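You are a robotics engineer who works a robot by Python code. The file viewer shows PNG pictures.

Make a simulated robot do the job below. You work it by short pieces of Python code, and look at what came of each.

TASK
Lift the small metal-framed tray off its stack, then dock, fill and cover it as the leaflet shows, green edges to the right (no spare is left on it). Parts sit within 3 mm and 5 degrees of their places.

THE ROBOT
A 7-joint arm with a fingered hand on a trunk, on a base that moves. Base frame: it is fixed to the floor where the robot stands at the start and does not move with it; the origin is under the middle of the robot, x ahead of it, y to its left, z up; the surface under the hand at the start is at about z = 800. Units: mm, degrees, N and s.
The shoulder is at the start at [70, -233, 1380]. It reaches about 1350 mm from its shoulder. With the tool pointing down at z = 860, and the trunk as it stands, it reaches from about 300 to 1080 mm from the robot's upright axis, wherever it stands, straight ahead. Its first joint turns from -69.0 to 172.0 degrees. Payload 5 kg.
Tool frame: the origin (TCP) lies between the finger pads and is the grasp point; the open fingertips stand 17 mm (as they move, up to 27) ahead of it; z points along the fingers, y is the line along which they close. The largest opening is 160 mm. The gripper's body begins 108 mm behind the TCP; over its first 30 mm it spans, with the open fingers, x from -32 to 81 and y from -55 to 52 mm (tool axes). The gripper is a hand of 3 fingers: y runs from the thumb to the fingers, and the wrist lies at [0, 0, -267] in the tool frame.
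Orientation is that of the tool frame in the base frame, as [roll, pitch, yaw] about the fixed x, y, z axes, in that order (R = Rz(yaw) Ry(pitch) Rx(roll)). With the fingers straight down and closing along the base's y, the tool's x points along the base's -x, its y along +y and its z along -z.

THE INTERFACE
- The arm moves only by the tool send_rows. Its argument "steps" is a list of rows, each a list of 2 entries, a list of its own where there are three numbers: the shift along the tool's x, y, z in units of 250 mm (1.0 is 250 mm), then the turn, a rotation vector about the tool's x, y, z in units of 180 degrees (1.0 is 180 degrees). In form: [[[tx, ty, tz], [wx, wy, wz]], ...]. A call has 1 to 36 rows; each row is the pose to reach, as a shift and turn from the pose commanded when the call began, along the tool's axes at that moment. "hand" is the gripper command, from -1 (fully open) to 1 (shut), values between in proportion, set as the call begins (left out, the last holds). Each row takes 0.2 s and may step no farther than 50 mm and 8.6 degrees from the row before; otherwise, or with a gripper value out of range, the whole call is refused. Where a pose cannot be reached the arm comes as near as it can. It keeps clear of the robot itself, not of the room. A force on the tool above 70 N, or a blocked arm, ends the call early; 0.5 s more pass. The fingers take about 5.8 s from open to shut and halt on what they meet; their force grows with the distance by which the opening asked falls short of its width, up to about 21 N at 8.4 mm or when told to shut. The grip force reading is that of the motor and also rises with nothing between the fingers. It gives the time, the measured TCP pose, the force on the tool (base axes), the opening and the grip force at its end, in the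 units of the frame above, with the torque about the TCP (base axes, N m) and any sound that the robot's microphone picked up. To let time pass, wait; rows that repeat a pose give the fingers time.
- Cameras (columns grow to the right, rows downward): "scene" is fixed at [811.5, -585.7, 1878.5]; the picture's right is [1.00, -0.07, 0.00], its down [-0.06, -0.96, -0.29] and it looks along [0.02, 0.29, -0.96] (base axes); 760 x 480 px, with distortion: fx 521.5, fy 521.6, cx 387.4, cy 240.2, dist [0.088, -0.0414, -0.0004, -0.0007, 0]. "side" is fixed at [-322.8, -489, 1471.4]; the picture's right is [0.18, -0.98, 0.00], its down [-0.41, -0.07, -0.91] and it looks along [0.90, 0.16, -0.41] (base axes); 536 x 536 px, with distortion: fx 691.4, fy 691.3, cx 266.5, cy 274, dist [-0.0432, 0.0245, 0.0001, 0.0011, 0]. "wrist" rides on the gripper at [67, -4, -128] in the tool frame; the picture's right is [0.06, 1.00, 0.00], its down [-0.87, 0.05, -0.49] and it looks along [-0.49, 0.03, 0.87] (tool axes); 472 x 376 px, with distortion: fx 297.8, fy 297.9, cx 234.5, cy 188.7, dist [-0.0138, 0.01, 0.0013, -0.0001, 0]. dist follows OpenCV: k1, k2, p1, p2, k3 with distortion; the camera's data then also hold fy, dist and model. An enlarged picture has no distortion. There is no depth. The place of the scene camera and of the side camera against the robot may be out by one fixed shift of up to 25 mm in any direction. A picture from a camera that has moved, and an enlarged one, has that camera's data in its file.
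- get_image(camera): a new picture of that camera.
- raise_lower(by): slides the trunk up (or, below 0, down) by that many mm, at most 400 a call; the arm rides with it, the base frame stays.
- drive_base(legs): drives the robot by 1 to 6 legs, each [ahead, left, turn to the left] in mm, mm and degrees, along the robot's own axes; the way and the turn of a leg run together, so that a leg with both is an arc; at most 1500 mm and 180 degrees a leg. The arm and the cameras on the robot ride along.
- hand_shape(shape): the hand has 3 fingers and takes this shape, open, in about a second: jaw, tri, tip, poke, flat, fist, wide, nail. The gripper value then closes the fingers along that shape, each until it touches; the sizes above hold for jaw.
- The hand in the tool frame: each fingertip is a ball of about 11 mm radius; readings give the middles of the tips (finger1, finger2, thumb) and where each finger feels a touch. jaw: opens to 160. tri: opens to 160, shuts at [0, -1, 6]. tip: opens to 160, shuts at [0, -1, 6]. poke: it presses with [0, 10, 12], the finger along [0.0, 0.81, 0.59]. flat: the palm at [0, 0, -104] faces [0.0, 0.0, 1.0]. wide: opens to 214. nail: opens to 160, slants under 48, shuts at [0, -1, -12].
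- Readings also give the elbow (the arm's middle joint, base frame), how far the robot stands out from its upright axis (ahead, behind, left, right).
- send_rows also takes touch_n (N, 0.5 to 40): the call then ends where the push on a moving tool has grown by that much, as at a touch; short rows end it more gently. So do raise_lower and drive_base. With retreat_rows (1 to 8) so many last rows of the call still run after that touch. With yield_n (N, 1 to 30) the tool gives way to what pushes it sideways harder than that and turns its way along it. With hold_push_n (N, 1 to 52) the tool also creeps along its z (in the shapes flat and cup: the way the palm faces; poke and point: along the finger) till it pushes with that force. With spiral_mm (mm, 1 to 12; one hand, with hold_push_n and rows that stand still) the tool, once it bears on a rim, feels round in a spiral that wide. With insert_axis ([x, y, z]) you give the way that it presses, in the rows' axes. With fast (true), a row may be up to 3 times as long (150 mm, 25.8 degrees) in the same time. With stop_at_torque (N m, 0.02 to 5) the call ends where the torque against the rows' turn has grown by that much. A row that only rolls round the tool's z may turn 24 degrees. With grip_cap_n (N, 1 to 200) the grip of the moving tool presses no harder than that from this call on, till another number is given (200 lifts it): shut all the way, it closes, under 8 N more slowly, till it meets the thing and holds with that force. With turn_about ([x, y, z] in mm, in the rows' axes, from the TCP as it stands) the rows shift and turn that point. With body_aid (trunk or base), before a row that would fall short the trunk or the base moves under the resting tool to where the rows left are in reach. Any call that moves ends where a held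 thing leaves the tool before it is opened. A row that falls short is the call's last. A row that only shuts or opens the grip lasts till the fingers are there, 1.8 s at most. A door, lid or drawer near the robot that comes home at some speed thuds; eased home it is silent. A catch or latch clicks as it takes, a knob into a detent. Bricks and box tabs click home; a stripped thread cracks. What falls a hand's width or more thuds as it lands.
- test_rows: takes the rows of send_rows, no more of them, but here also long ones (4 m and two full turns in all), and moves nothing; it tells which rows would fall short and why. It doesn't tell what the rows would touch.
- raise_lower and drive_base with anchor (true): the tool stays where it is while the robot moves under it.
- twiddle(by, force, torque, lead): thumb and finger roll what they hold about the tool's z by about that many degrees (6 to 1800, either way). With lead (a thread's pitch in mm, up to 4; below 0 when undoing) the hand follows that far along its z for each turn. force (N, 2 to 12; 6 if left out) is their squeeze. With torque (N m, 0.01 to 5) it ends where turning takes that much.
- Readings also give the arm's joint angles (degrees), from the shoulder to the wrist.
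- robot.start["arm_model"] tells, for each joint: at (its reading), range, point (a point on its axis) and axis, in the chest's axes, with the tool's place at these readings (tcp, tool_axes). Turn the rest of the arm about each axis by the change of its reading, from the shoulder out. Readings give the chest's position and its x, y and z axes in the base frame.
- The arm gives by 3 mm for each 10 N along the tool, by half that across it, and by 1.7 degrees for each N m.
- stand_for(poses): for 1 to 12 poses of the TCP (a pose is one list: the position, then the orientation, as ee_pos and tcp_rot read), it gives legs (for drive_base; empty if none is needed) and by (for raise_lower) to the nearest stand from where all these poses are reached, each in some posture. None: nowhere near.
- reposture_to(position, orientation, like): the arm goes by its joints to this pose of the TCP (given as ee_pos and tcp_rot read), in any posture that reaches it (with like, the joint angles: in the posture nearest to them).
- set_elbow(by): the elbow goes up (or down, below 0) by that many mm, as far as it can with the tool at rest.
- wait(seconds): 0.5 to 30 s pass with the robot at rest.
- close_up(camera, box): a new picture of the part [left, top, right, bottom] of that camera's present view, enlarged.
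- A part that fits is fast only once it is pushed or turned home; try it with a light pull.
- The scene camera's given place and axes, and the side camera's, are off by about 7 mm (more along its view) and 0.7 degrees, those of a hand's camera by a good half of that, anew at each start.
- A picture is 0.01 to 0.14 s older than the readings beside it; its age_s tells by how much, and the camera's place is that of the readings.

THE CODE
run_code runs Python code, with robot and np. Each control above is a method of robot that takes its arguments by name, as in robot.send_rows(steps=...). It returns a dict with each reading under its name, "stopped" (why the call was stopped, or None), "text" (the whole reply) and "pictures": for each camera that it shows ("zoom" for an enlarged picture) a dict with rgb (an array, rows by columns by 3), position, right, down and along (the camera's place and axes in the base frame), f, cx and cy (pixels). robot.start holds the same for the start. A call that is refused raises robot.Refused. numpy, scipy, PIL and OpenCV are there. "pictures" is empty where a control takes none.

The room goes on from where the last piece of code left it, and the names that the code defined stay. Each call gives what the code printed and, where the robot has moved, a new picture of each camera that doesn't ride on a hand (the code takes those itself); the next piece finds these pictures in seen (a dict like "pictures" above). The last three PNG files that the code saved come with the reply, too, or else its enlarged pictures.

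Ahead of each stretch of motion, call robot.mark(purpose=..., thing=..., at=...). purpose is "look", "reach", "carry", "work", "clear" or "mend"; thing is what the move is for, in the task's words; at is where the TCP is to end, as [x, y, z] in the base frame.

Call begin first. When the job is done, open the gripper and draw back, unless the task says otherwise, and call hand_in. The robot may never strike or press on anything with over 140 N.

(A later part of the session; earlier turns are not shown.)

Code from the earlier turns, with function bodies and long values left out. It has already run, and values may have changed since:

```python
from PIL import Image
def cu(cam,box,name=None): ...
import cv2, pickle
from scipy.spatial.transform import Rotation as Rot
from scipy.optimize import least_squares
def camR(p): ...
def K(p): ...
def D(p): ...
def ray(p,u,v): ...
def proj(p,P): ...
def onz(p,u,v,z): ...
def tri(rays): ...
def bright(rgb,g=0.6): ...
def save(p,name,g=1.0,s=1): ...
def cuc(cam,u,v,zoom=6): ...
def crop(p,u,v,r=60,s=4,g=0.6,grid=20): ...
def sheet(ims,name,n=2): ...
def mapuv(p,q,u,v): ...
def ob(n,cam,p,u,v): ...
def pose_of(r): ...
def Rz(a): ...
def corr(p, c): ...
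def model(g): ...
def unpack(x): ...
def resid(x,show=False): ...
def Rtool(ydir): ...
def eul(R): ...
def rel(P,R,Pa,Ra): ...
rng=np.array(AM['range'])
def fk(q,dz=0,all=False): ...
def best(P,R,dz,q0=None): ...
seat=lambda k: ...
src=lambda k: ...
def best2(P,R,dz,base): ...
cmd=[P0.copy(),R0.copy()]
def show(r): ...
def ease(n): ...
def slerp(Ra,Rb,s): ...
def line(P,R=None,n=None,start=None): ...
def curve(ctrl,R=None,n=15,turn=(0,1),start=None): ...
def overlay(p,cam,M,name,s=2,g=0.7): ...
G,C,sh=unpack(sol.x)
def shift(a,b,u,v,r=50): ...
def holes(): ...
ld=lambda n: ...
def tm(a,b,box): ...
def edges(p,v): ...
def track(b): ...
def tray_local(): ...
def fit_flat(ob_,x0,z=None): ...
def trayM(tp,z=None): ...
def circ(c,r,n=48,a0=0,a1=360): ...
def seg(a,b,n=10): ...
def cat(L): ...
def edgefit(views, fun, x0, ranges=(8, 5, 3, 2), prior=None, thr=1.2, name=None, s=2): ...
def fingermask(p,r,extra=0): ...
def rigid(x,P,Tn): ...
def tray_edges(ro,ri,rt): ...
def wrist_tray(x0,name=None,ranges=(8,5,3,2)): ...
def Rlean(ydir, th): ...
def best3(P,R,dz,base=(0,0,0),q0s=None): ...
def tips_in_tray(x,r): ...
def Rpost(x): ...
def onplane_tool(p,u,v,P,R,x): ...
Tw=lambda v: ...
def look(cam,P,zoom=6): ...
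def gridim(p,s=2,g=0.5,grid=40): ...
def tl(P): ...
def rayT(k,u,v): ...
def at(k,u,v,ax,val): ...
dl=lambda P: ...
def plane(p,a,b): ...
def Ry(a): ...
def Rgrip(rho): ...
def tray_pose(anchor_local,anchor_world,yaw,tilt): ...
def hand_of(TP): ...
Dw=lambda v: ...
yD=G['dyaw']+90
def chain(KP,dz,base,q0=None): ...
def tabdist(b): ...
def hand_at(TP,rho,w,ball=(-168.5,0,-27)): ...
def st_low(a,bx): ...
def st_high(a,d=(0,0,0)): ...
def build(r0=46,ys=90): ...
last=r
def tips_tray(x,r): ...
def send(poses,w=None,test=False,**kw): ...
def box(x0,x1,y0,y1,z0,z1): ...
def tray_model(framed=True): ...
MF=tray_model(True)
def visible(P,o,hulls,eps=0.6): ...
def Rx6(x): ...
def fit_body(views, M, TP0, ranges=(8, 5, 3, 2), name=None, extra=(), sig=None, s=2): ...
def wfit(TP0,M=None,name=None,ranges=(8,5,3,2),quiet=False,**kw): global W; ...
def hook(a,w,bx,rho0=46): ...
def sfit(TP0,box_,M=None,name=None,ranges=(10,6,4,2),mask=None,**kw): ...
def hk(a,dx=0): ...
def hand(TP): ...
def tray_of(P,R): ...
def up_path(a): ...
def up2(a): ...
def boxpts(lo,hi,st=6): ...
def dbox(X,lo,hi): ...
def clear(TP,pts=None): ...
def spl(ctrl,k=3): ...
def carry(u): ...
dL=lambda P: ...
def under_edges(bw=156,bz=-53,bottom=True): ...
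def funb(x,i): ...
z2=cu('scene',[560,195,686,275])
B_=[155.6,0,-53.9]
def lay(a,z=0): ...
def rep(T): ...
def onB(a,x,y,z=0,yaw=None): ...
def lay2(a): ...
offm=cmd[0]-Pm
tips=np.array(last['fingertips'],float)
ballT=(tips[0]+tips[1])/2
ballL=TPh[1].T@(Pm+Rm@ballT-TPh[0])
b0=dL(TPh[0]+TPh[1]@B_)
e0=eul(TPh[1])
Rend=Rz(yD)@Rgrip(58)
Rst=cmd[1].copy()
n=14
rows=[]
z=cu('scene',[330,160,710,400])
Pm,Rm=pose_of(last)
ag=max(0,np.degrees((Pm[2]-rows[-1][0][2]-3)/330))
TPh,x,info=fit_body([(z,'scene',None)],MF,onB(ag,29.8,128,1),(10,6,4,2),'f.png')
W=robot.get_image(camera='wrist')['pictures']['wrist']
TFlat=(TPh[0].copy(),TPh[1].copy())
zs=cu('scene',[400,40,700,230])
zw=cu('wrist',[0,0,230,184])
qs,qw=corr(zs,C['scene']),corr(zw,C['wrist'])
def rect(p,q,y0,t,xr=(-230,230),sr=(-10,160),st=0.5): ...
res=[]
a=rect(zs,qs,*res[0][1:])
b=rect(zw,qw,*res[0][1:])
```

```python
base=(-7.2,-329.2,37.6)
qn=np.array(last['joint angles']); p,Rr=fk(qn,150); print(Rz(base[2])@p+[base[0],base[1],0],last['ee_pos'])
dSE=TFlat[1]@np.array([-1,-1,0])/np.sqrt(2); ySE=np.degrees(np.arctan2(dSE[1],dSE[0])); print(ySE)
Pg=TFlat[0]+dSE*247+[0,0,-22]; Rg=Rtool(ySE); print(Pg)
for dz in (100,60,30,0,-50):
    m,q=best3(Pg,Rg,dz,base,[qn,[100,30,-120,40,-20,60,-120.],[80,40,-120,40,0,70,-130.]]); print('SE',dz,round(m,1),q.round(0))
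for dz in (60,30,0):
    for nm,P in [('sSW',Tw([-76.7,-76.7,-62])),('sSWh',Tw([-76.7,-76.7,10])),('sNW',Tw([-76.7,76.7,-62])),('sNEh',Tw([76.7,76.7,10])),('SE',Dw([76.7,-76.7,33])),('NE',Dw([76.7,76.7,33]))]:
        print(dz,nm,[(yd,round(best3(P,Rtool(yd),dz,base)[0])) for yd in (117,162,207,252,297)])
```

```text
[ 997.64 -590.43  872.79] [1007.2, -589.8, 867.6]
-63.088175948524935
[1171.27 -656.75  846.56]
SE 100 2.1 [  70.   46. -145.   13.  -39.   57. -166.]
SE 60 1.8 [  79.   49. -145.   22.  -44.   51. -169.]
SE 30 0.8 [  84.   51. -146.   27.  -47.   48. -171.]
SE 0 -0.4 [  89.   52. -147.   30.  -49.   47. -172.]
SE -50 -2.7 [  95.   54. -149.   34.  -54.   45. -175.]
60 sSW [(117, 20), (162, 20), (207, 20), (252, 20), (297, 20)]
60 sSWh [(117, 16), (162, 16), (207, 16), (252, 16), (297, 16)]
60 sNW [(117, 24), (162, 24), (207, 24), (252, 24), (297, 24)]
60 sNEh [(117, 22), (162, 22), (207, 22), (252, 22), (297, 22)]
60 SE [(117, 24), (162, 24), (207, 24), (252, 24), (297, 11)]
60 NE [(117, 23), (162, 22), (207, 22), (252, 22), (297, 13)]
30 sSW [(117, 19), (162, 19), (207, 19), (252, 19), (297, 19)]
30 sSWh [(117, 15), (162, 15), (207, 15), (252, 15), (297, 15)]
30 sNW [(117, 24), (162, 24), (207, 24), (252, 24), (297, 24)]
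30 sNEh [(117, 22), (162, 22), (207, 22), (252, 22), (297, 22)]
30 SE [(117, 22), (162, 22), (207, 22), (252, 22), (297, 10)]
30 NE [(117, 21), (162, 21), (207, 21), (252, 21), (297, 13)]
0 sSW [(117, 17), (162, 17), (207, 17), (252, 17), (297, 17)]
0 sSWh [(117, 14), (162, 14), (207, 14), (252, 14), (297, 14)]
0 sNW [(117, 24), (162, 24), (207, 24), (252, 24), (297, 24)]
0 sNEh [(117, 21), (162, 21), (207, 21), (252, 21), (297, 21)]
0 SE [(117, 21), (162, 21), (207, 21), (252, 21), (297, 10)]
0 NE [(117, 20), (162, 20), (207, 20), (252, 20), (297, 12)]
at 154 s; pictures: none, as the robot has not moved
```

```python
def scan(P,R,dz,base,q0,q2s=range(10,121,10)):
    B=Rz(base[2]); Pl=B.T@(P-[base[0],base[1],0]); Rl=B.T@R; out=[]
    for q2 in q2s:
        def f(q):
            p,r=fk(q,dz); return np.r_[(p-Pl),10*np.degrees(cv2.Rodrigues(r@Rl.T)[0].ravel()),(q[1]-q2)]
        s=least_squares(f,q0); 
        if s.cost<1:
            q=s.x; m=np.minimum(q-rng[:,0],rng[:,1]-q); el=B@fk(q,dz,True)[2][3]+[base[0],base[1],0]
            out.append((round(m.min()),q.round(0).tolist(),el.round(0).tolist()))
    return out
def scan5(P,R,dz,base,q0,q5s=range(-60,61,15)):
    B=Rz(base[2]); Pl=B.T@(P-[base[0],base[1],0]); Rl=B.T@R; out=[]
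    for q5 in q5s:
        def f(q):
            p,r=fk(q,dz); return np.r_[(p-Pl),10*np.degrees(cv2.Rodrigues(r@Rl.T)[0].ravel()),(q[4]-q5)]
        s=least_squares(f,q0); 
        if s.cost<1:
            q=s.x; m=np.minimum(q-rng[:,0],rng[:,1]-q); el=B@fk(q,dz,True)[2][3]+[base[0],base[1],0]
            print('  ',round(m.min()),q.round(0).tolist(),el.round(0).tolist())
Pg_=Pg-[9.5,0,-5]
for dz in (150,60,0):
    for lean in (0,12,-12):
        print(dz,lean); scan5(Pg_,Rg@Rot.from_euler('x',lean,degrees=True).as_matrix(),dz,base,[80,45,-140,30,-30,50,-160.],range(-75,31,25))
print([ (a['range']) for a in robot.start['arm_model']['joints']] if 'joints' in robot.start['arm_model'] else robot.start['arm_model'])
```

```text
150 0
   -3 [69.0, 46.0, -150.0, 17.0, -25.0, 56.0, -152.0] [717.0, -561.0, 1355.0]
   -21 [74.0, 47.0, -168.0, 24.0, -0.0, 55.0, -128.0] [725.0, -574.0, 1387.0]
   -32 [69.0, 47.0, -179.0, 17.0, 25.0, 56.0, -103.0] [713.0, -582.0, 1355.0]
150 12
150 -12
   -2 [71.0, 47.0, -130.0, 23.0, -50.0, 28.0, -174.0] [725.0, -556.0, 1375.0]
   -16 [81.0, 46.0, -163.0, 36.0, -25.0, 37.0, -145.0] [738.0, -552.0, 1430.0]
   -39 [83.0, 42.0, -186.0, 39.0, -0.0, 40.0, -120.0] [743.0, -522.0, 1442.0]
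   -58 [80.0, 38.0, -205.0, 36.0, 25.0, 37.0, -95.0] [741.0, -498.0, 1420.0]
60 0
   -3 [80.0, 51.0, -140.0, 25.0, -50.0, 45.0, -175.0] [734.0, -585.0, 1349.0]
   -17 [89.0, 51.0, -164.0, 37.0, -25.0, 50.0, -150.0] [738.0, -593.0, 1399.0]
   -34 [92.0, 48.0, -181.0, 40.0, 0.0, 51.0, -128.0] [742.0, -577.0, 1415.0]
   -48 [89.0, 46.0, -195.0, 37.0, 25.0, 50.0, -105.0] [744.0, -560.0, 1399.0]
60 12
   -2 [70.0, 48.0, -149.0, 8.0, -25.0, 75.0, -155.0] [718.0, -575.0, 1274.0]
   -14 [78.0, 52.0, -161.0, 21.0, 0.0, 69.0, -132.0] [725.0, -608.0, 1329.0]
   -13 [67.0, 51.0, -160.0, 8.0, 25.0, 75.0, -109.0] [706.0, -614.0, 1267.0]
60 -12
   4 [88.0, 54.0, -142.0, 40.0, -50.0, 25.0, -168.0] [735.0, -605.0, 1396.0]
   -27 [96.0, 48.0, -174.0, 48.0, -25.0, 36.0, -144.0] [745.0, -563.0, 1440.0]
   -47 [96.0, 41.0, -194.0, 50.0, 0.0, 39.0, -121.0] [751.0, -515.0, 1449.0]
   -65 [92.0, 36.0, -212.0, 48.0, 25.0, 36.0, -98.0] [752.0, -473.0, 1424.0]
0 0
   -1 [92.0, 54.0, -148.0, 35.0, -50.0, 44.0, -172.0] [735.0, -611.0, 1357.0]
   -24 [99.0, 52.0, -171.0, 44.0, -25.0, 50.0, -149.0] [737.0, -601.0, 1400.0]
   -41 [101.0, 48.0, -188.0, 46.0, 0.0, 51.0, -128.0] [742.0, -577.0, 1414.0]
   -55 [98.0, 45.0, -202.0, 44.0, 25.0, 50.0, -106.0] [746.0, -553.0, 1400.0]
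0 12
   -13 [88.0, 53.0, -160.0, 28.0, -25.0, 67.0, -154.0] [733.0, -609.0, 1331.0]
   -25 [91.0, 53.0, -172.0, 32.0, 0.0, 66.0, -132.0] [732.0, -618.0, 1349.0]
   -32 [88.0, 53.0, -179.0, 28.0, 25.0, 67.0, -110.0] [730.0, -620.0, 1329.0]
0 -12
   -23 [74.0, 59.0, -85.0, 34.0, -75.0, -9.0, -195.0] [716.0, -651.0, 1292.0]
   -5 [98.0, 54.0, -152.0, 47.0, -50.0, 27.0, -166.0] [733.0, -617.0, 1394.0]
   -33 [104.0, 47.0, -180.0, 53.0, -25.0, 37.0, -143.0] [742.0, -566.0, 1437.0]
   -52 [104.0, 40.0, -199.0, 55.0, -0.0, 39.0, -122.0] [748.0, -512.0, 1444.0]
   -69 [99.0, 34.0, -216.0, 53.0, 25.0, 37.0, -100.0] [751.0, -463.0, 1418.0]
{'at': [107.9, 31.24, -101.92, 113.22, -81.79, 12.79, 81.33], 'range': [[-66.0, 170.0], [-23.0, 147.0], [-147.0, 147.0], [2.0, 144.0], [-84.0, 84.0], [-115.0, 115.0], [-172.0, 172.0]], 'point': [[63.5, -140.8, 1.3], [63.5, -228.7, 1.6], [200.4, -316.0, 46.8], [540.3, -488.0, 150.7], [653.8, -80.8, 98.7], [675.2, -84.5, 7.0], [675.7, -84.8, -48.0]], 'axis': [[0.0, -1.0, 0.0033], [0.3118, -0.0031, -0.9501], [0.8123, -0.5178, 0.2683], [-0.2033, 0.1797, 0.9625], [0.962, -0.1461, 0.2305], [0.1512, 0.9885, -0.0042], [0.0086, -0.0056, -0.9999]], 'slides': [False, False, False, False, False, False, False], 'tcp': [677.5, -86.0, -259.7], 'tool_axes': [[-1.0, 0.0004, -0.0086], [0.0005, 1.0, -0.0055], [0.0086, -0.0056, -0.9999]]}
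at 154 s; pictures: none, as the robot has not moved
```

```python
dNW=-dSE*[1,1,0]; dNW/=np.linalg.norm(dNW); yNW=np.degrees(np.arctan2(dNW[1],dNW[0])); print(yNW)
Rd=Rz(G['dyaw'])
Pc=cmd[0].copy(); Rc=cmd[1].copy()
rows1=curve([Pc+Rd@[0,-30,-2],Pc+Rd@[0,-52,-1],Pc+Rd@[0,-52,60]],n=9)
P1=rows1[-1][0]
Pg=TFlat[0]+dNW*250.5+[0,0,-7]; Rg=Rtool(yNW)
Ph=Pg+[0,0,45]
n=27
pos=[p for p,R in curve([P1+Rd@[-10,15,45],Pg+Rd@[30,-50,115],Ph],n=n,start=(P1,Rc))]
y0=np.degrees(np.arctan2(Rc[1,1],Rc[0,1])); Rl0=Rc@Rtool(y0).T
rows2=[]
for i,p in enumerate(pos):
    t=(i+1)/n; s=t*t*(3-2*t); s=0.75*s+0.25*t
    rows2.append((p,slerp(Rl0,np.eye(3),s)@Rtool(y0+(yNW-360-y0)*s)))
def steps(rows,start=None):
    st=cmd if start is None else start
    pp=np.array([st[0]]+[p for p,R in rows]); RR=[st[1]]+[R for p,R in rows]
    return len(rows),np.linalg.norm(np.diff(pp,axis=0),axis=1).max().round(1),round(max(np.degrees(Rot.from_matrix(RR[i+1]@RR[i].T).magnitude()) for i in range(len(rows))),2)
print(steps(rows1+rows2))
for i,(p,R) in enumerate(rows1+rows2):
    w=44 if i<9 else min(84,44+(i-8)*5.5)
    if i<9 or i%3==2: print(i,[ (TFlat[1].T@(p+R@t-TFlat[0])).round(0).tolist() for t in ([15,w/2+11,6],[-15,w/2+11,6],[0,-w/2-11,6])])
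send(rows1+rows2,test=True)
```

```text
116.91182405147505
(36, np.float64(25.4), np.float64(7.47))
0 [[-176.0, -16.0, -36.0], [-176.0, 14.0, -36.0], [-141.0, -1.0, 20.0]]
1 [[-186.0, -16.0, -37.0], [-186.0, 14.0, -37.0], [-151.0, -1.0, 19.0]]
2 [[-200.0, -15.0, -37.0], [-200.0, 15.0, -37.0], [-165.0, -1.0, 19.0]]
3 [[-216.0, -15.0, -36.0], [-216.0, 15.0, -36.0], [-181.0, -1.0, 20.0]]
4 [[-222.0, -15.0, -20.0], [-222.0, 15.0, -20.0], [-187.0, -1.0, 36.0]]
5 [[-224.0, -15.0, -3.0], [-224.0, 15.0, -3.0], [-189.0, -1.0, 53.0]]
6 [[-224.0, -15.0, 11.0], [-224.0, 15.0, 11.0], [-190.0, -1.0, 67.0]]
7 [[-225.0, -15.0, 20.0], [-225.0, 15.0, 20.0], [-190.0, -1.0, 76.0]]
8 [[-225.0, -15.0, 24.0], [-225.0, 15.0, 24.0], [-190.0, -1.0, 80.0]]
11 [[-224.0, -6.0, 29.0], [-222.0, 24.0, 32.0], [-176.0, -1.0, 98.0]]
14 [[-200.0, 23.0, 44.0], [-193.0, 51.0, 52.0], [-136.0, 2.0, 118.0]]
17 [[-150.0, 64.0, 60.0], [-136.0, 88.0, 72.0], [-81.0, 11.0, 122.0]]
20 [[-81.0, 109.0, 76.0], [-60.0, 125.0, 90.0], [-23.0, 28.0, 115.0]]
23 [[-1.0, 151.0, 87.0], [26.0, 157.0, 99.0], [33.0, 50.0, 103.0]]
26 [[79.0, 186.0, 86.0], [108.0, 182.0, 94.0], [80.0, 79.0, 86.0]]
29 [[146.0, 210.0, 69.0], [173.0, 198.0, 73.0], [116.0, 108.0, 64.0]]
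32 [[189.0, 223.0, 45.0], [212.0, 204.0, 46.0], [136.0, 130.0, 42.0]]
35 [[204.0, 225.0, 33.0], [225.0, 204.0, 33.0], [140.0, 140.0, 32.0]]
36 every row is in reach
fingertips at the last pose, as now bent (base frame): [[917.0, -191.0, 902.0], [944.0, -178.0, 903.0], [960.0, -242.0, 904.0]]
at 154 s; pictures: scene, side
```

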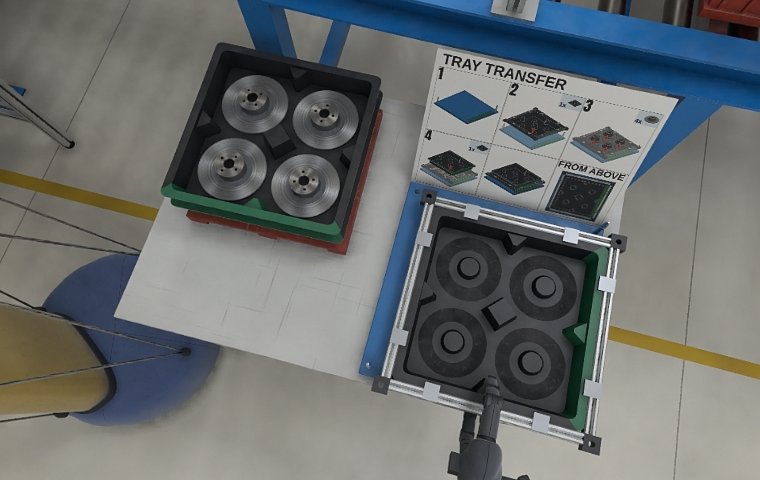

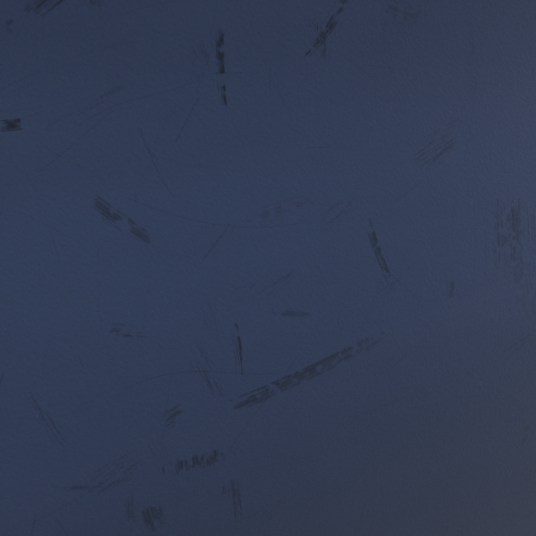

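```python
rows1=curve([Pc+Rd@[0,-38,-1.5],Pc+Rd@[0,-58,-1],P1],n=9)
robot.mark(purpose='clear',thing='small metal-framed tray',at=[float(x) for x in P1])
r=send(rows1)
if not r['stopped']:
    robot.mark(purpose='reach',thing='small metal-framed tray',at=[float(x) for x in Pg])
    r=send(rows2,w=82)
z=cu('scene',[330,160,710,400])
TPh,x,info=fit_body([(z,'scene',None)],MF,TFlat,(6,4,2),'f.png'); print(x,info); print(dL(TPh[0]),last['elbow'])
TPw=wfit(TPh,name='w.png')
```

```text
t 156.5 stop None | pos [ 991.3 -640.1  927.6] rot [-121.6, -0.2, -18.6] ydir -108.27 | F [0.1, 0.0, 0.9] M [0.01, 0.01, 0.04] | w 40.0 gf 0.1
   cmd [ 994.03 -638.31  923.77] tips [[14.7, 29.6, 6.5], [-14.7, 30.0, 7.2], [-0.2, -32.4, 5.1]] q [58.3, 83.4, -122.5, 66.6, 35.6, 41.3, -94.9] chest z 1531.4
    {"joints allow a turn about the tool's z of": [270.0, -90.0]}
t 163.1 stop None | pos [ 946.5 -213.9  908. ] rot [-179.9, 0.3, -153.4] ydir 116.6 | F [0.6, -0.7, -0.2] M [0.0, 0.01, 0.02] | w 81.6 gf 0.0
   cmd [ 946.09 -213.13  906.09] tips [[15.3, 51.5, 6.4], [-15.0, 51.0, 6.5], [0.1, -52.8, 5.5]] q [78.9, 49.3, -104.4, 76.2, -65.9, -2.3, 38.4] chest z 1532.0
    {"joints allow a turn about the tool's z of": [140.0, -220.0]}
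[-0.01 -0.03  0.18  0.02  0.04  0.  ] (904, 0.97, 0.01)
[ 30.29 -27.97  55.53] [747.0, -555.5, 1446.9]
   body [1060.59 -436.2   864.26] change [ 1.13  0.34 -4.01  0.17  0.12  0.  ] (119, 0.97, 0.06)
   tips in tray [[201.8, 224.7, 36.4], [222.7, 202.8, 36.6], [138.3, 140.5, 37.9]] touch [] rho 0.2 tool x [-0.7   0.71 -0.01]
at 163 s; pictures: scene, side, f.png, w.png
```

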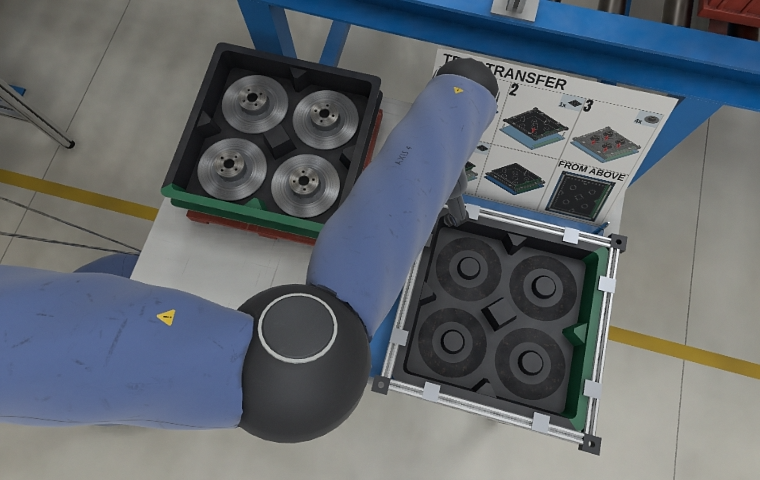

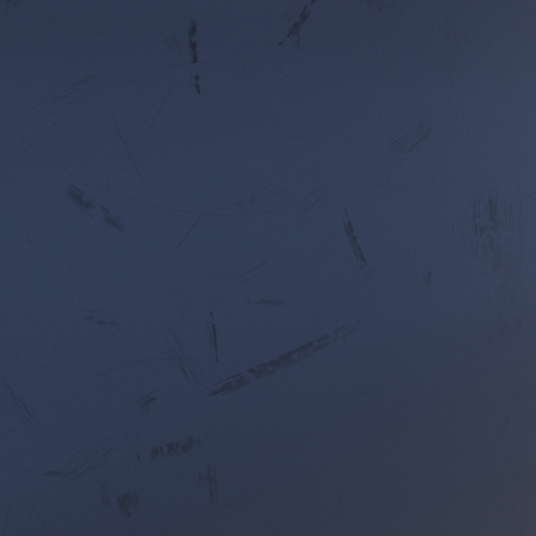

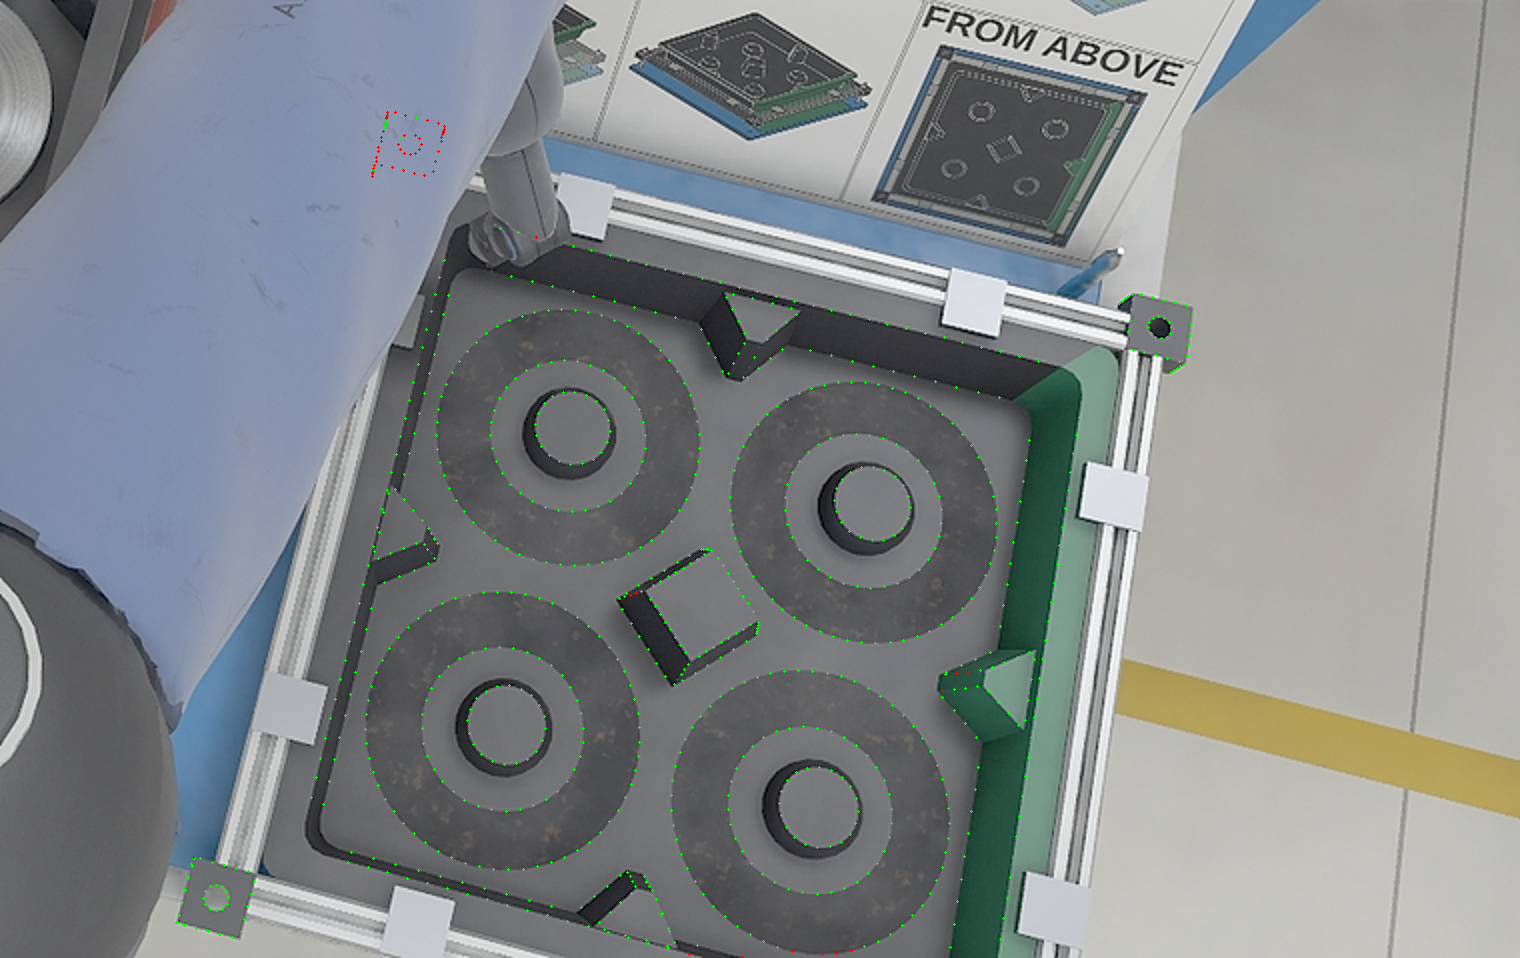

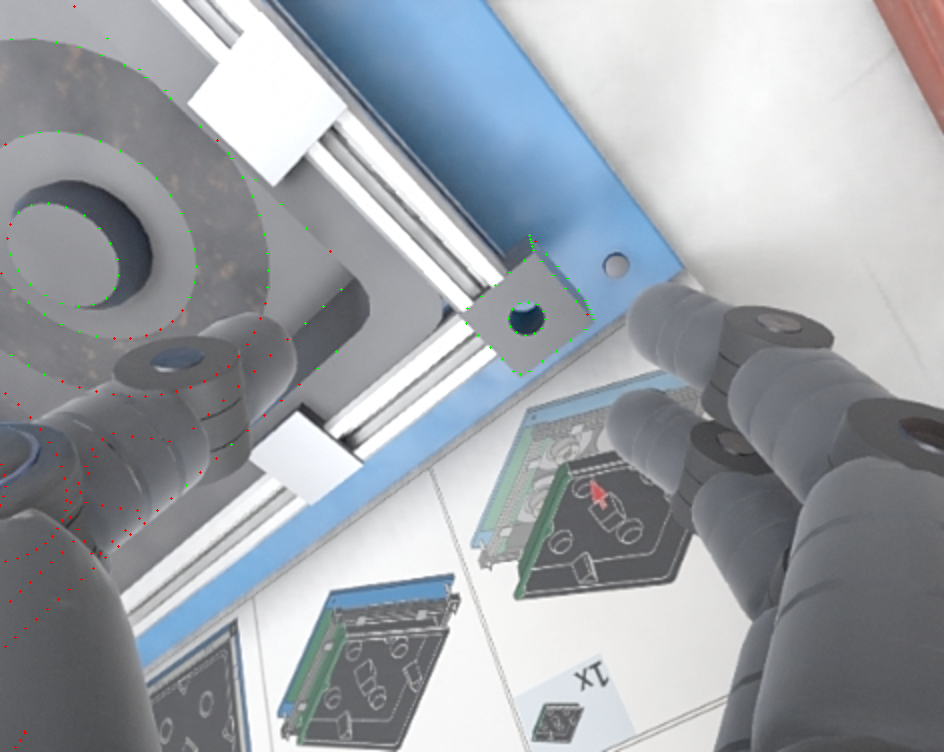

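```python
Pg=cmd[0]+[0,0,-52.5]-cmd[1][:,0]*1.2+dNW*1.2
r=send(line(Pg,n=7))
if not r['stopped']:
    TPw=wfit(TPw,sig=[3,3,3,.3,.3,.3])
    r=send([tuple(cmd)]*3,w=0)
z=cu('scene',[330,160,710,400])
TPh,x,info=fit_body([(z,'scene',None)],MF,TFlat,(6,4,2)); print(x,info); print(dL(TPh[0]),last['elbow'])
TPw=wfit(TPw,name='w.png',sig=[3,3,3,.3,.3,.3])
overlay(z,'scene',{'NE':Dw([191.57,191.57,71.85]),'SW':Dw([-191.57,-191.57,71.85]),'NEb':Dw([191.57,191.57,0])},'o.png',2)
```

```text
t 164.8 stop None | pos [ 947.4 -211.6  856. ] rot [-179.9, 0.3, -153.4] ydir 116.6 | F [0.1, 0.7, -0.3] M [-0.02, 0.0, 0.0] | w 81.6 gf 0.1
   cmd [ 946.62 -211.52  853.59] tips [[15.3, 51.5, 6.4], [-15.0, 51.0, 6.5], [0.1, -52.8, 5.5]] q [76.1, 47.1, -106.2, 72.1, -61.8, -1.8, 37.1] chest z 1530.0
    {"joints allow a turn about the tool's z of": [150.0, -220.0]}
   body [1058.84 -437.44  864.69] change [-1.75 -1.24  0.43 -0.01  0.03  0.03] (71, 1.0, 0.09)
   tips in tray [[206.1, 222.9, -16.0], [227.0, 201.0, -15.9], [142.6, 138.8, -14.6]] touch [] rho 0.2 tool x [-0.7   0.71 -0.01]
t 166.8 stop None | pos [ 947.2 -211.9  855.7] rot [-179.9, 0.3, -153.5] ydir 116.5 | F [-0.4, -0.8, -0.5] M [0.0, 0.02, -0.06] | w 55.0 gf 20.9
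   cmd [ 946.62 -211.52  853.59] tips [[15.0, 38.3, 5.9], [-15.2, 36.5, 6.4], [-0.5, -39.5, 4.2]] q [76.1, 47.1, -106.1, 72.1, -61.8, -1.8, 37.3] chest z 1530.0
    {'mean force': [-0.34, -0.29, 0.31], 'touch': [[9.7, 32.1, 5.6], [-9.6, 30.5, 6.1], [-0.8, -32.9, 5.8]], "joints allow a turn about the tool's z of": [150.0, -220.0]}
[ 0.01 -0.03  0.09  0.03  0.03  0.  ] (905, 0.97, 0.01)
[ 30.31 -27.97  55.44] [744.1, -535.1, 1423.2]
   body [1058.86 -437.43  864.73] change [0.02 0.01 0.04 0.04 0.03 0.02] (54, 0.96, 0.12)
   tips in tray [[196.7, 213.5, -16.1], [216.6, 190.7, -16.3], [152.1, 147.9, -13.9]] touch [[196.0, 205.3, -15.7], [208.4, 190.4, -16.0], [157.0, 152.3, -15.5]] rho 0.1 tool x [-0.7   0.71 -0.01]
at 167 s; pictures: scene, side, w.png, o.png
```

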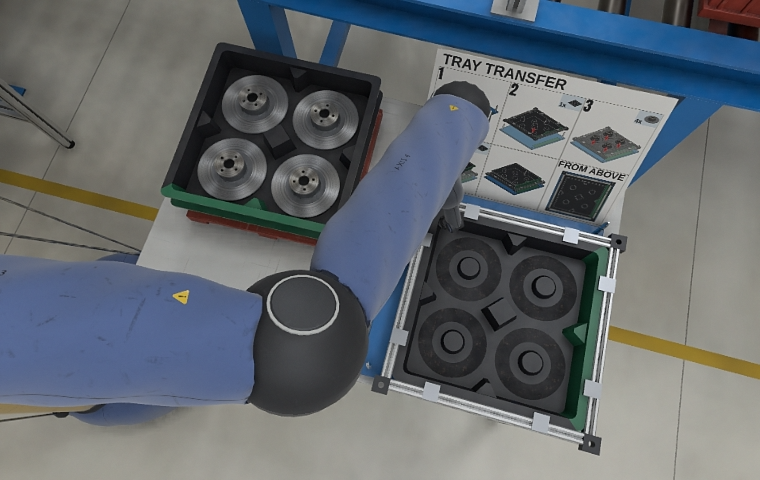

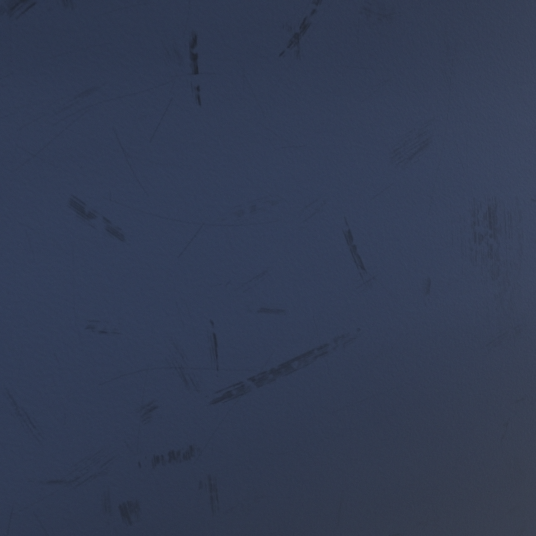

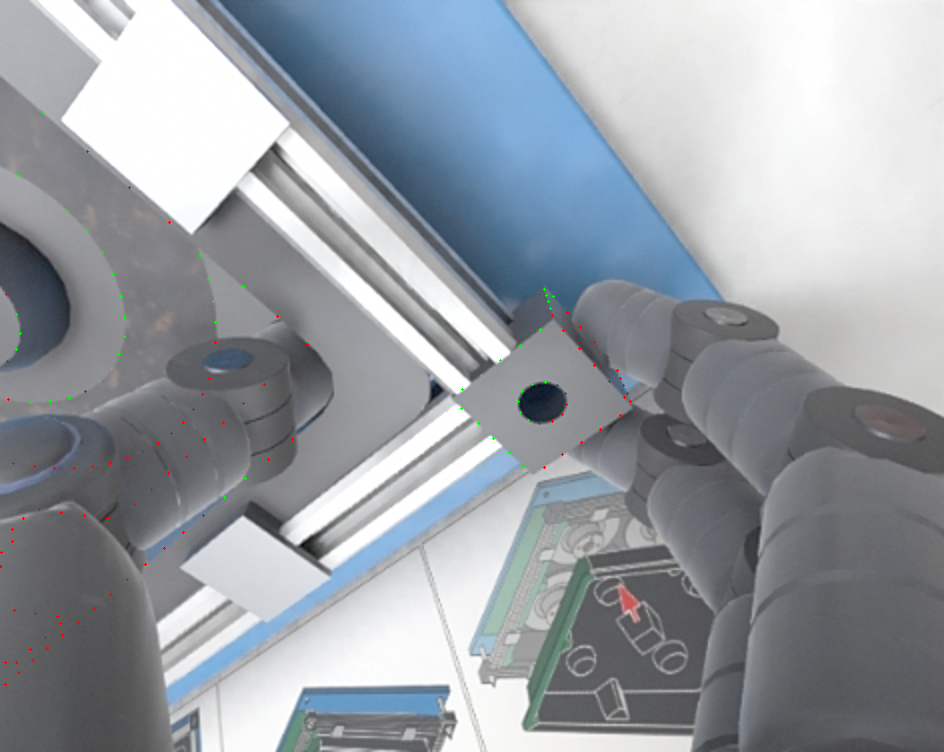

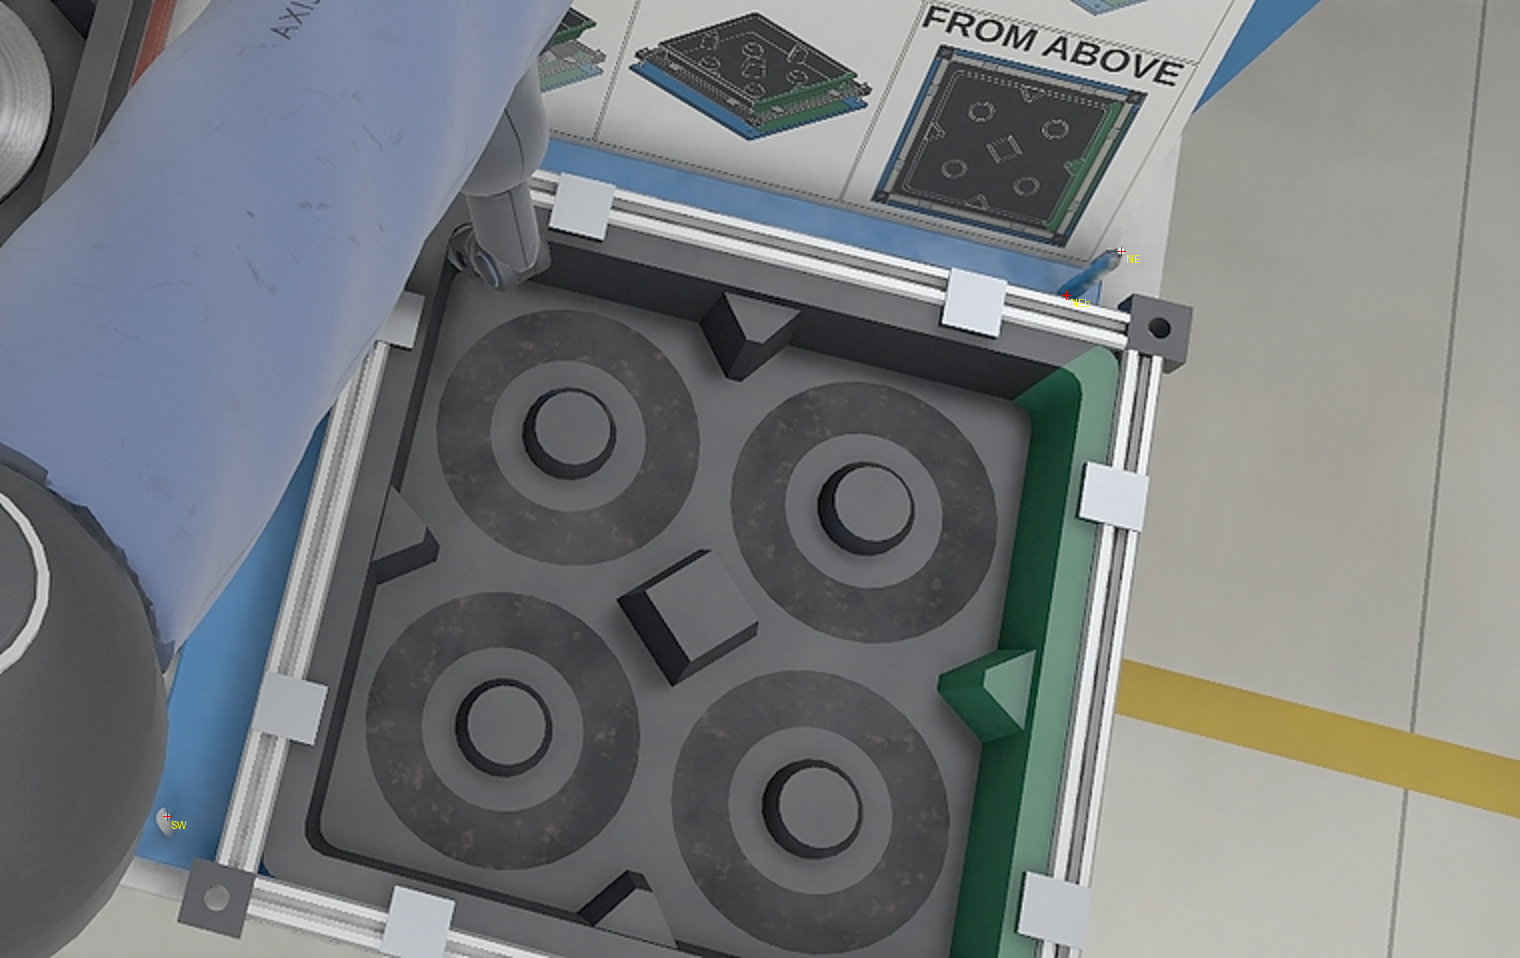

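```python
TF=(TPh[0].copy(),Rz(eul(TPh[1])[2]))
HP=TF[1].T@(cmd[0]-TF[0]); HR=TF[1].T@cmd[1]
PV=np.array([-151,-151,-55.2]); AX=np.array([1,-1,0])/np.sqrt(2)
def Rt_(a): return Rot.from_rotvec(AX*np.radians(a)).as_matrix()
def tiltT(a,pv,yaw): R=Rz(yaw)@Rt_(a); return pv-R@PV,R
pv0=TF[0]+TF[1]@PV; yawF=eul(TF[1])[2]
HN,HS=np.array([191.57,-191.57,-20]),np.array([-191.57,191.57,-20])
def holes(T):
    a,b=dL(T[0]+T[1]@HN)-[191.57,191.57,0],dL(T[0]+T[1]@HS)+[191.57,191.57,0]
    rv=np.degrees(Rot.from_matrix(Rz(-yD)@T[1]).as_rotvec())
    print('   hole-pin NE',a,'SW',b,'pivot',dL(T[0]+T[1]@PV),'tilt',round(rv@AX,2),'roll',round(rv@[.7071,.7071,0],2),'yaw',round(rv[2],2)); return a,b
holes(tiltT(11.5,pv0,yawF))
rows=[hand(tiltT(11.5*s,pv0,yawF)) for s in ease(12)]
robot.mark(purpose='carry',thing='small metal-framed tray',at=[float(x) for x in hand((Dw([0,0,55.3]),Rz(yD)))[0]])
r=send(rows)
z=cu('scene',[330,160,710,400])
Tg=tray_of(*cmd)
TPh,x,info=fit_body([(z,'scene',None)],MF,Tg,(10,6,4,2),'f.png'); print(x,info); holes(TPh); print(clear(TPh),last['elbow'])
TPw=wfit(TPh,name='w.png',sig=[3,3,3,.3,.3,.3])
```

```text
hole-pin NE [ 37.9  -35.53  77.31] SW [ 38.73 -36.36  77.31] pivot [ 181.63 -178.64    0.24] tilt 11.5 roll 0.01 yaw 0.12
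t 169.5 stop None | pos [ 954.  -228.6  945.5] rot [168.8, 0.0, -153.4] ydir 116.6 | F [-1.4, 1.4, -5.3] M [-0.11, -0.04, -0.04] | w 52.3 gf 20.9
   cmd [ 954.51 -227.06  945.53] tips [[14.9, 37.2, 7.5], [-15.6, 36.2, 6.0], [0.2, -38.7, 4.9]] q [79.1, 55.5, -100.4, 77.1, -63.3, 7.2, 33.3] chest z 1530.9
    {'touch': [[9.9, 31.3, 6.5], [-9.9, 29.7, 5.9], [-0.6, -32.2, 5.9]], "joints allow a turn about the tool's z of": [150.0, -220.0]}
[-0.76  0.92 -2.15 -0.88 -0.65 -0.05] (739, 0.97, 0.02)
   hole-pin NE [ 37.36 -35.27  75.97] SW [ 37.87 -35.78  74.2 ] pivot [ 181.98 -179.17    1.84] tilt 10.42 roll -0.18 yaw 0.09
[141.8  74.4  26.7  26.9   1.7] [738.2, -610.5, 1460.4]
   body [1067.31 -449.82  903.79] change [ 1.67 -0.56 -3.7   0.31  0.03  0.11] (53, 0.89, 0.2)
   tips in tray [[193.9, 215.2, -12.3], [214.6, 192.8, -11.0], [150.2, 151.5, -10.4]] touch [[193.2, 207.5, -11.4], [206.0, 192.3, -10.9], [155.4, 155.5, -11.4]] rho 0.2 tool x [-0.7   0.71  0.  ]
at 170 s; pictures: scene, side, f.png, w.png
```

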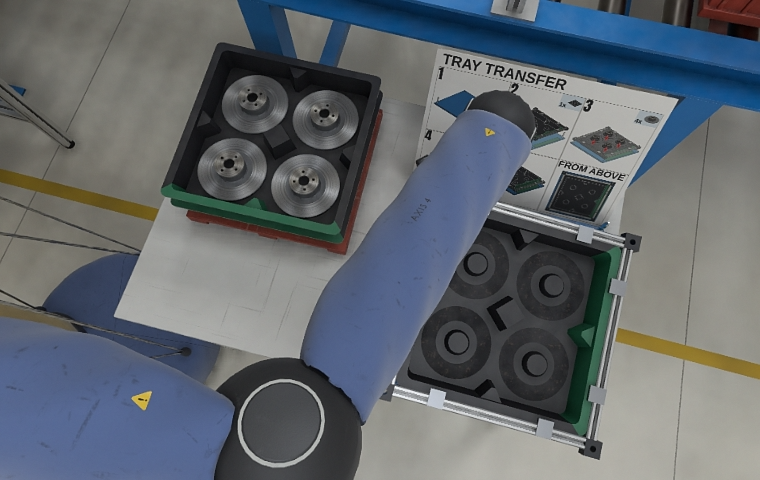

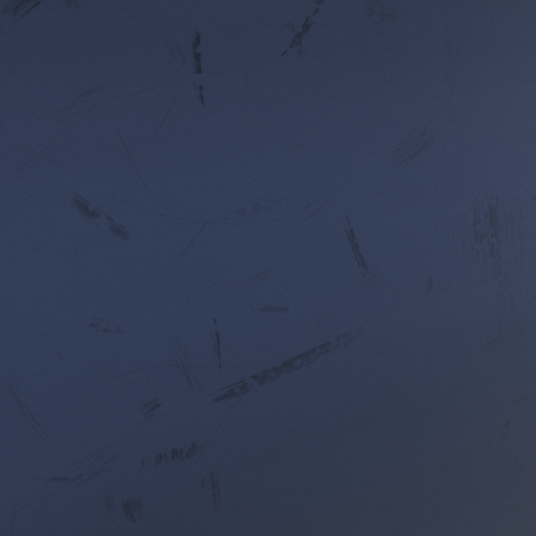

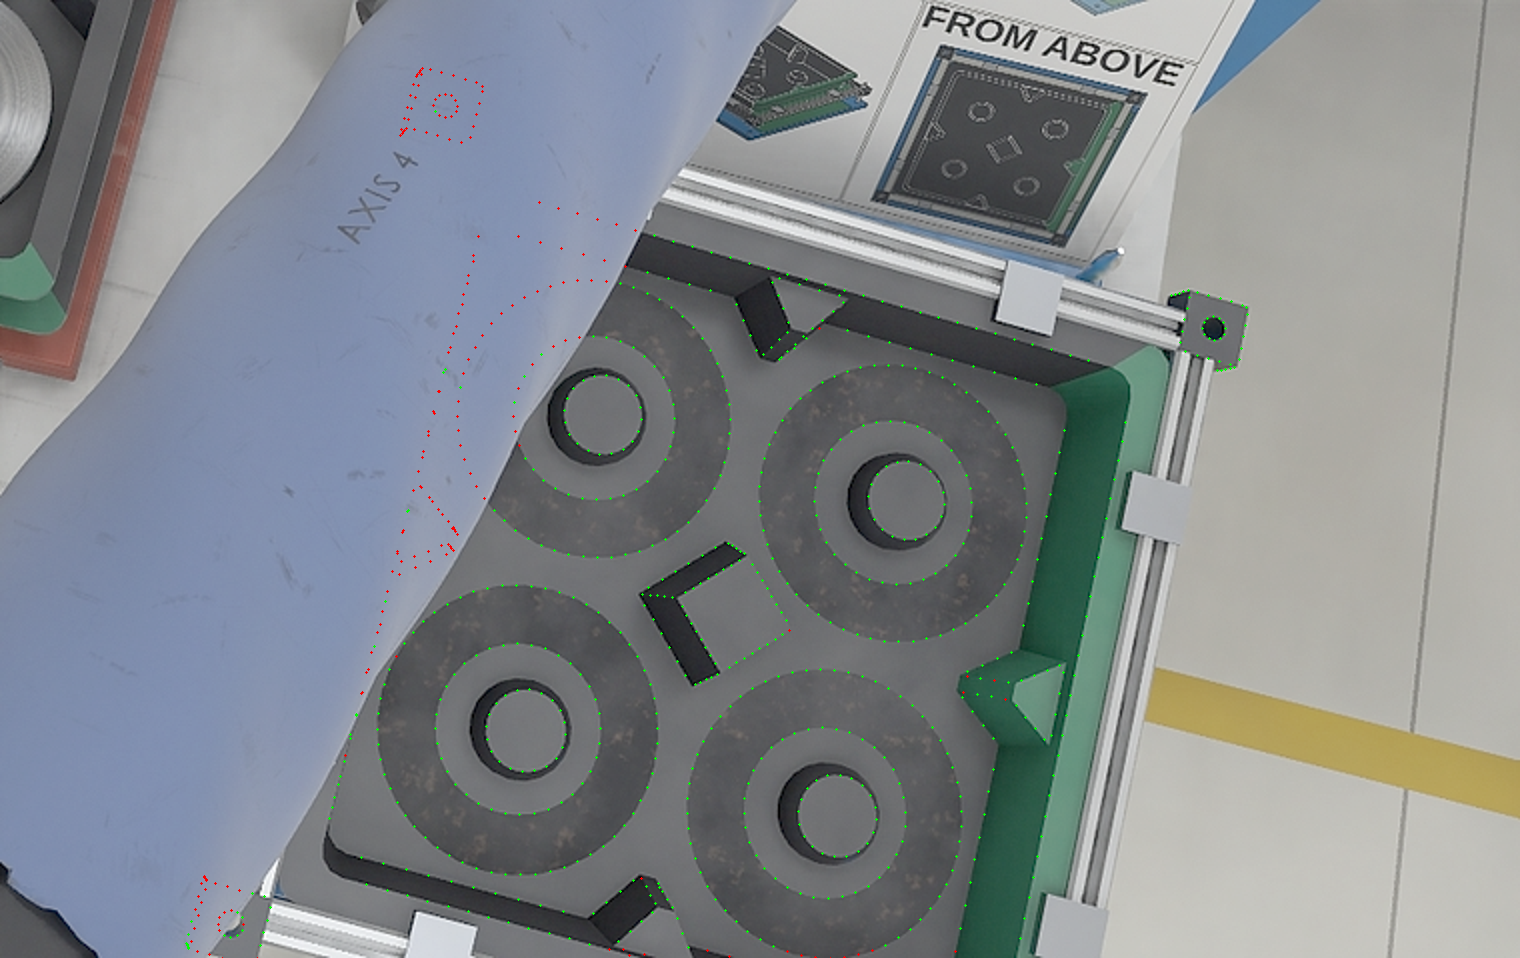

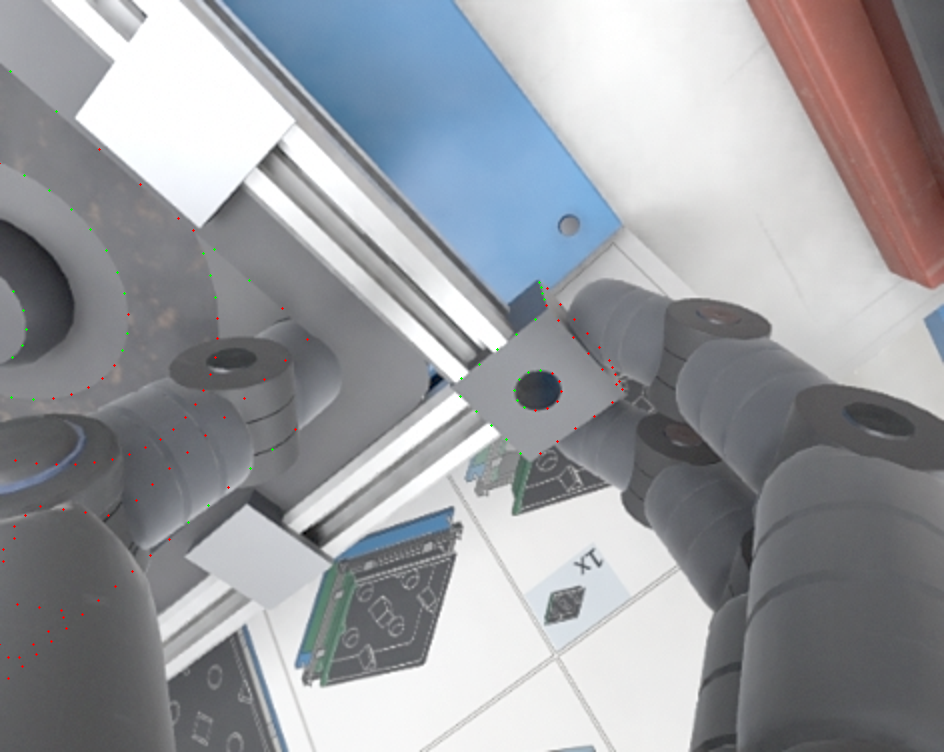

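```python
a_,b_=holes(TPh); e=(a_+b_)/2
Pc=cmd[0].copy(); D=Rd@[-e[0],-e[1],0]
rows=curve([Pc+D*0.3+[0,0,5],Pc+D+[0,0,4]],n=10)
r=send(rows)
z=cu('scene',[330,160,710,400])
Tg=(TPh[0]+D+[0,0,2],TPh[1])
TPh,x,info=fit_body([(z,'scene',None)],MF,Tg,(10,6,4,2),'f.png'); print(x,info); holes(TPh); print(clear(TPh),last['elbow'])
TPw=wfit((TPw[0]+D+[0,0,4],TPw[1]),name='w.png',sig=[3,3,3,.3,.3,.3])
z2=cuc('scene',600,225); save(z2,'o.png',0.7,2)
```

```text
hole-pin NE [ 37.36 -35.27  75.97] SW [ 37.87 -35.78  74.2 ] pivot [ 181.98 -179.17    1.84] tilt 10.42 roll -0.18 yaw 0.09
t 172.0 stop None | pos [ 931.  -181.7  950.6] rot [168.7, 0.0, -153.4] ydir 116.6 | F [0.8, -1.0, -5.8] M [0.0, -0.03, 0.04] | w 52.5 gf 20.6
   cmd [ 929.88 -181.57  949.53] tips [[14.8, 36.4, 7.4], [-15.2, 35.0, 5.8], [0.2, -38.7, 4.9]] q [79.3, 53.1, -100.1, 79.4, -63.4, 5.6, 37.6] chest z 1530.9
    {'touch': [[9.9, 31.2, 6.4], [-9.3, 29.8, 6.4], [0.8, -33.1, 6.2]], "joints allow a turn about the tool's z of": [140.0, -220.0]}
Traceback (most recent call last):
  File "code91", line 7, in <module>
    TPh,x,info=fit_body([(z,'scene',None)],MF,Tg,(10,6,4,2),'f.png'); print(x,info); holes(TPh); print(clear(TPh),last['elbow'])
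               ~~~~~~~~^^^^^^^^^^^^^^^^^^^^^^^^^^^^^^^^^^^^^^^^^^^^^
  File "code61", line 43, in fit_body
    x,info=edgefit(views,fun,np.zeros(6),ranges=ranges,name=name,prior=(lambda x:x/np.array(sig)) if sig is not None else None,s=s)
           ~~~~~~~^^^^^^^^^^^^^^^^^^^^^^^^^^^^^^^^^^^^^^^^^^^^^^^^^^^^^^^^^^^^^^^^^^^^^^^^^^^^^^^^^^^^^^^^^^^^^^^^^^^^^^^^^^^^^^^^^
  File "code35", line 17, in edgefit
    P,Tn=fun(x,i); X=(P-q['position'])@camR(q); uv=proj(q,P); t=proj(q,P+0.2*Tn)-uv; t/=np.linalg.norm(t,axis=1)[:,None]+1e-9; n=np.c_[-t[:,1],t[:,0]]
                                                   ~~~~^^^^^
  File "code5", line 15, in proj
    uv,_=cv2.projectPoints(X,np.zeros(3),np.zeros(3),K(p),D(p)); return uv.reshape(-1,2)
                                                          ~^^^
TypeError: 'numpy.ndarray' object is not callable
at 172 s; pictures: scene, side, 386_zoom.png
```

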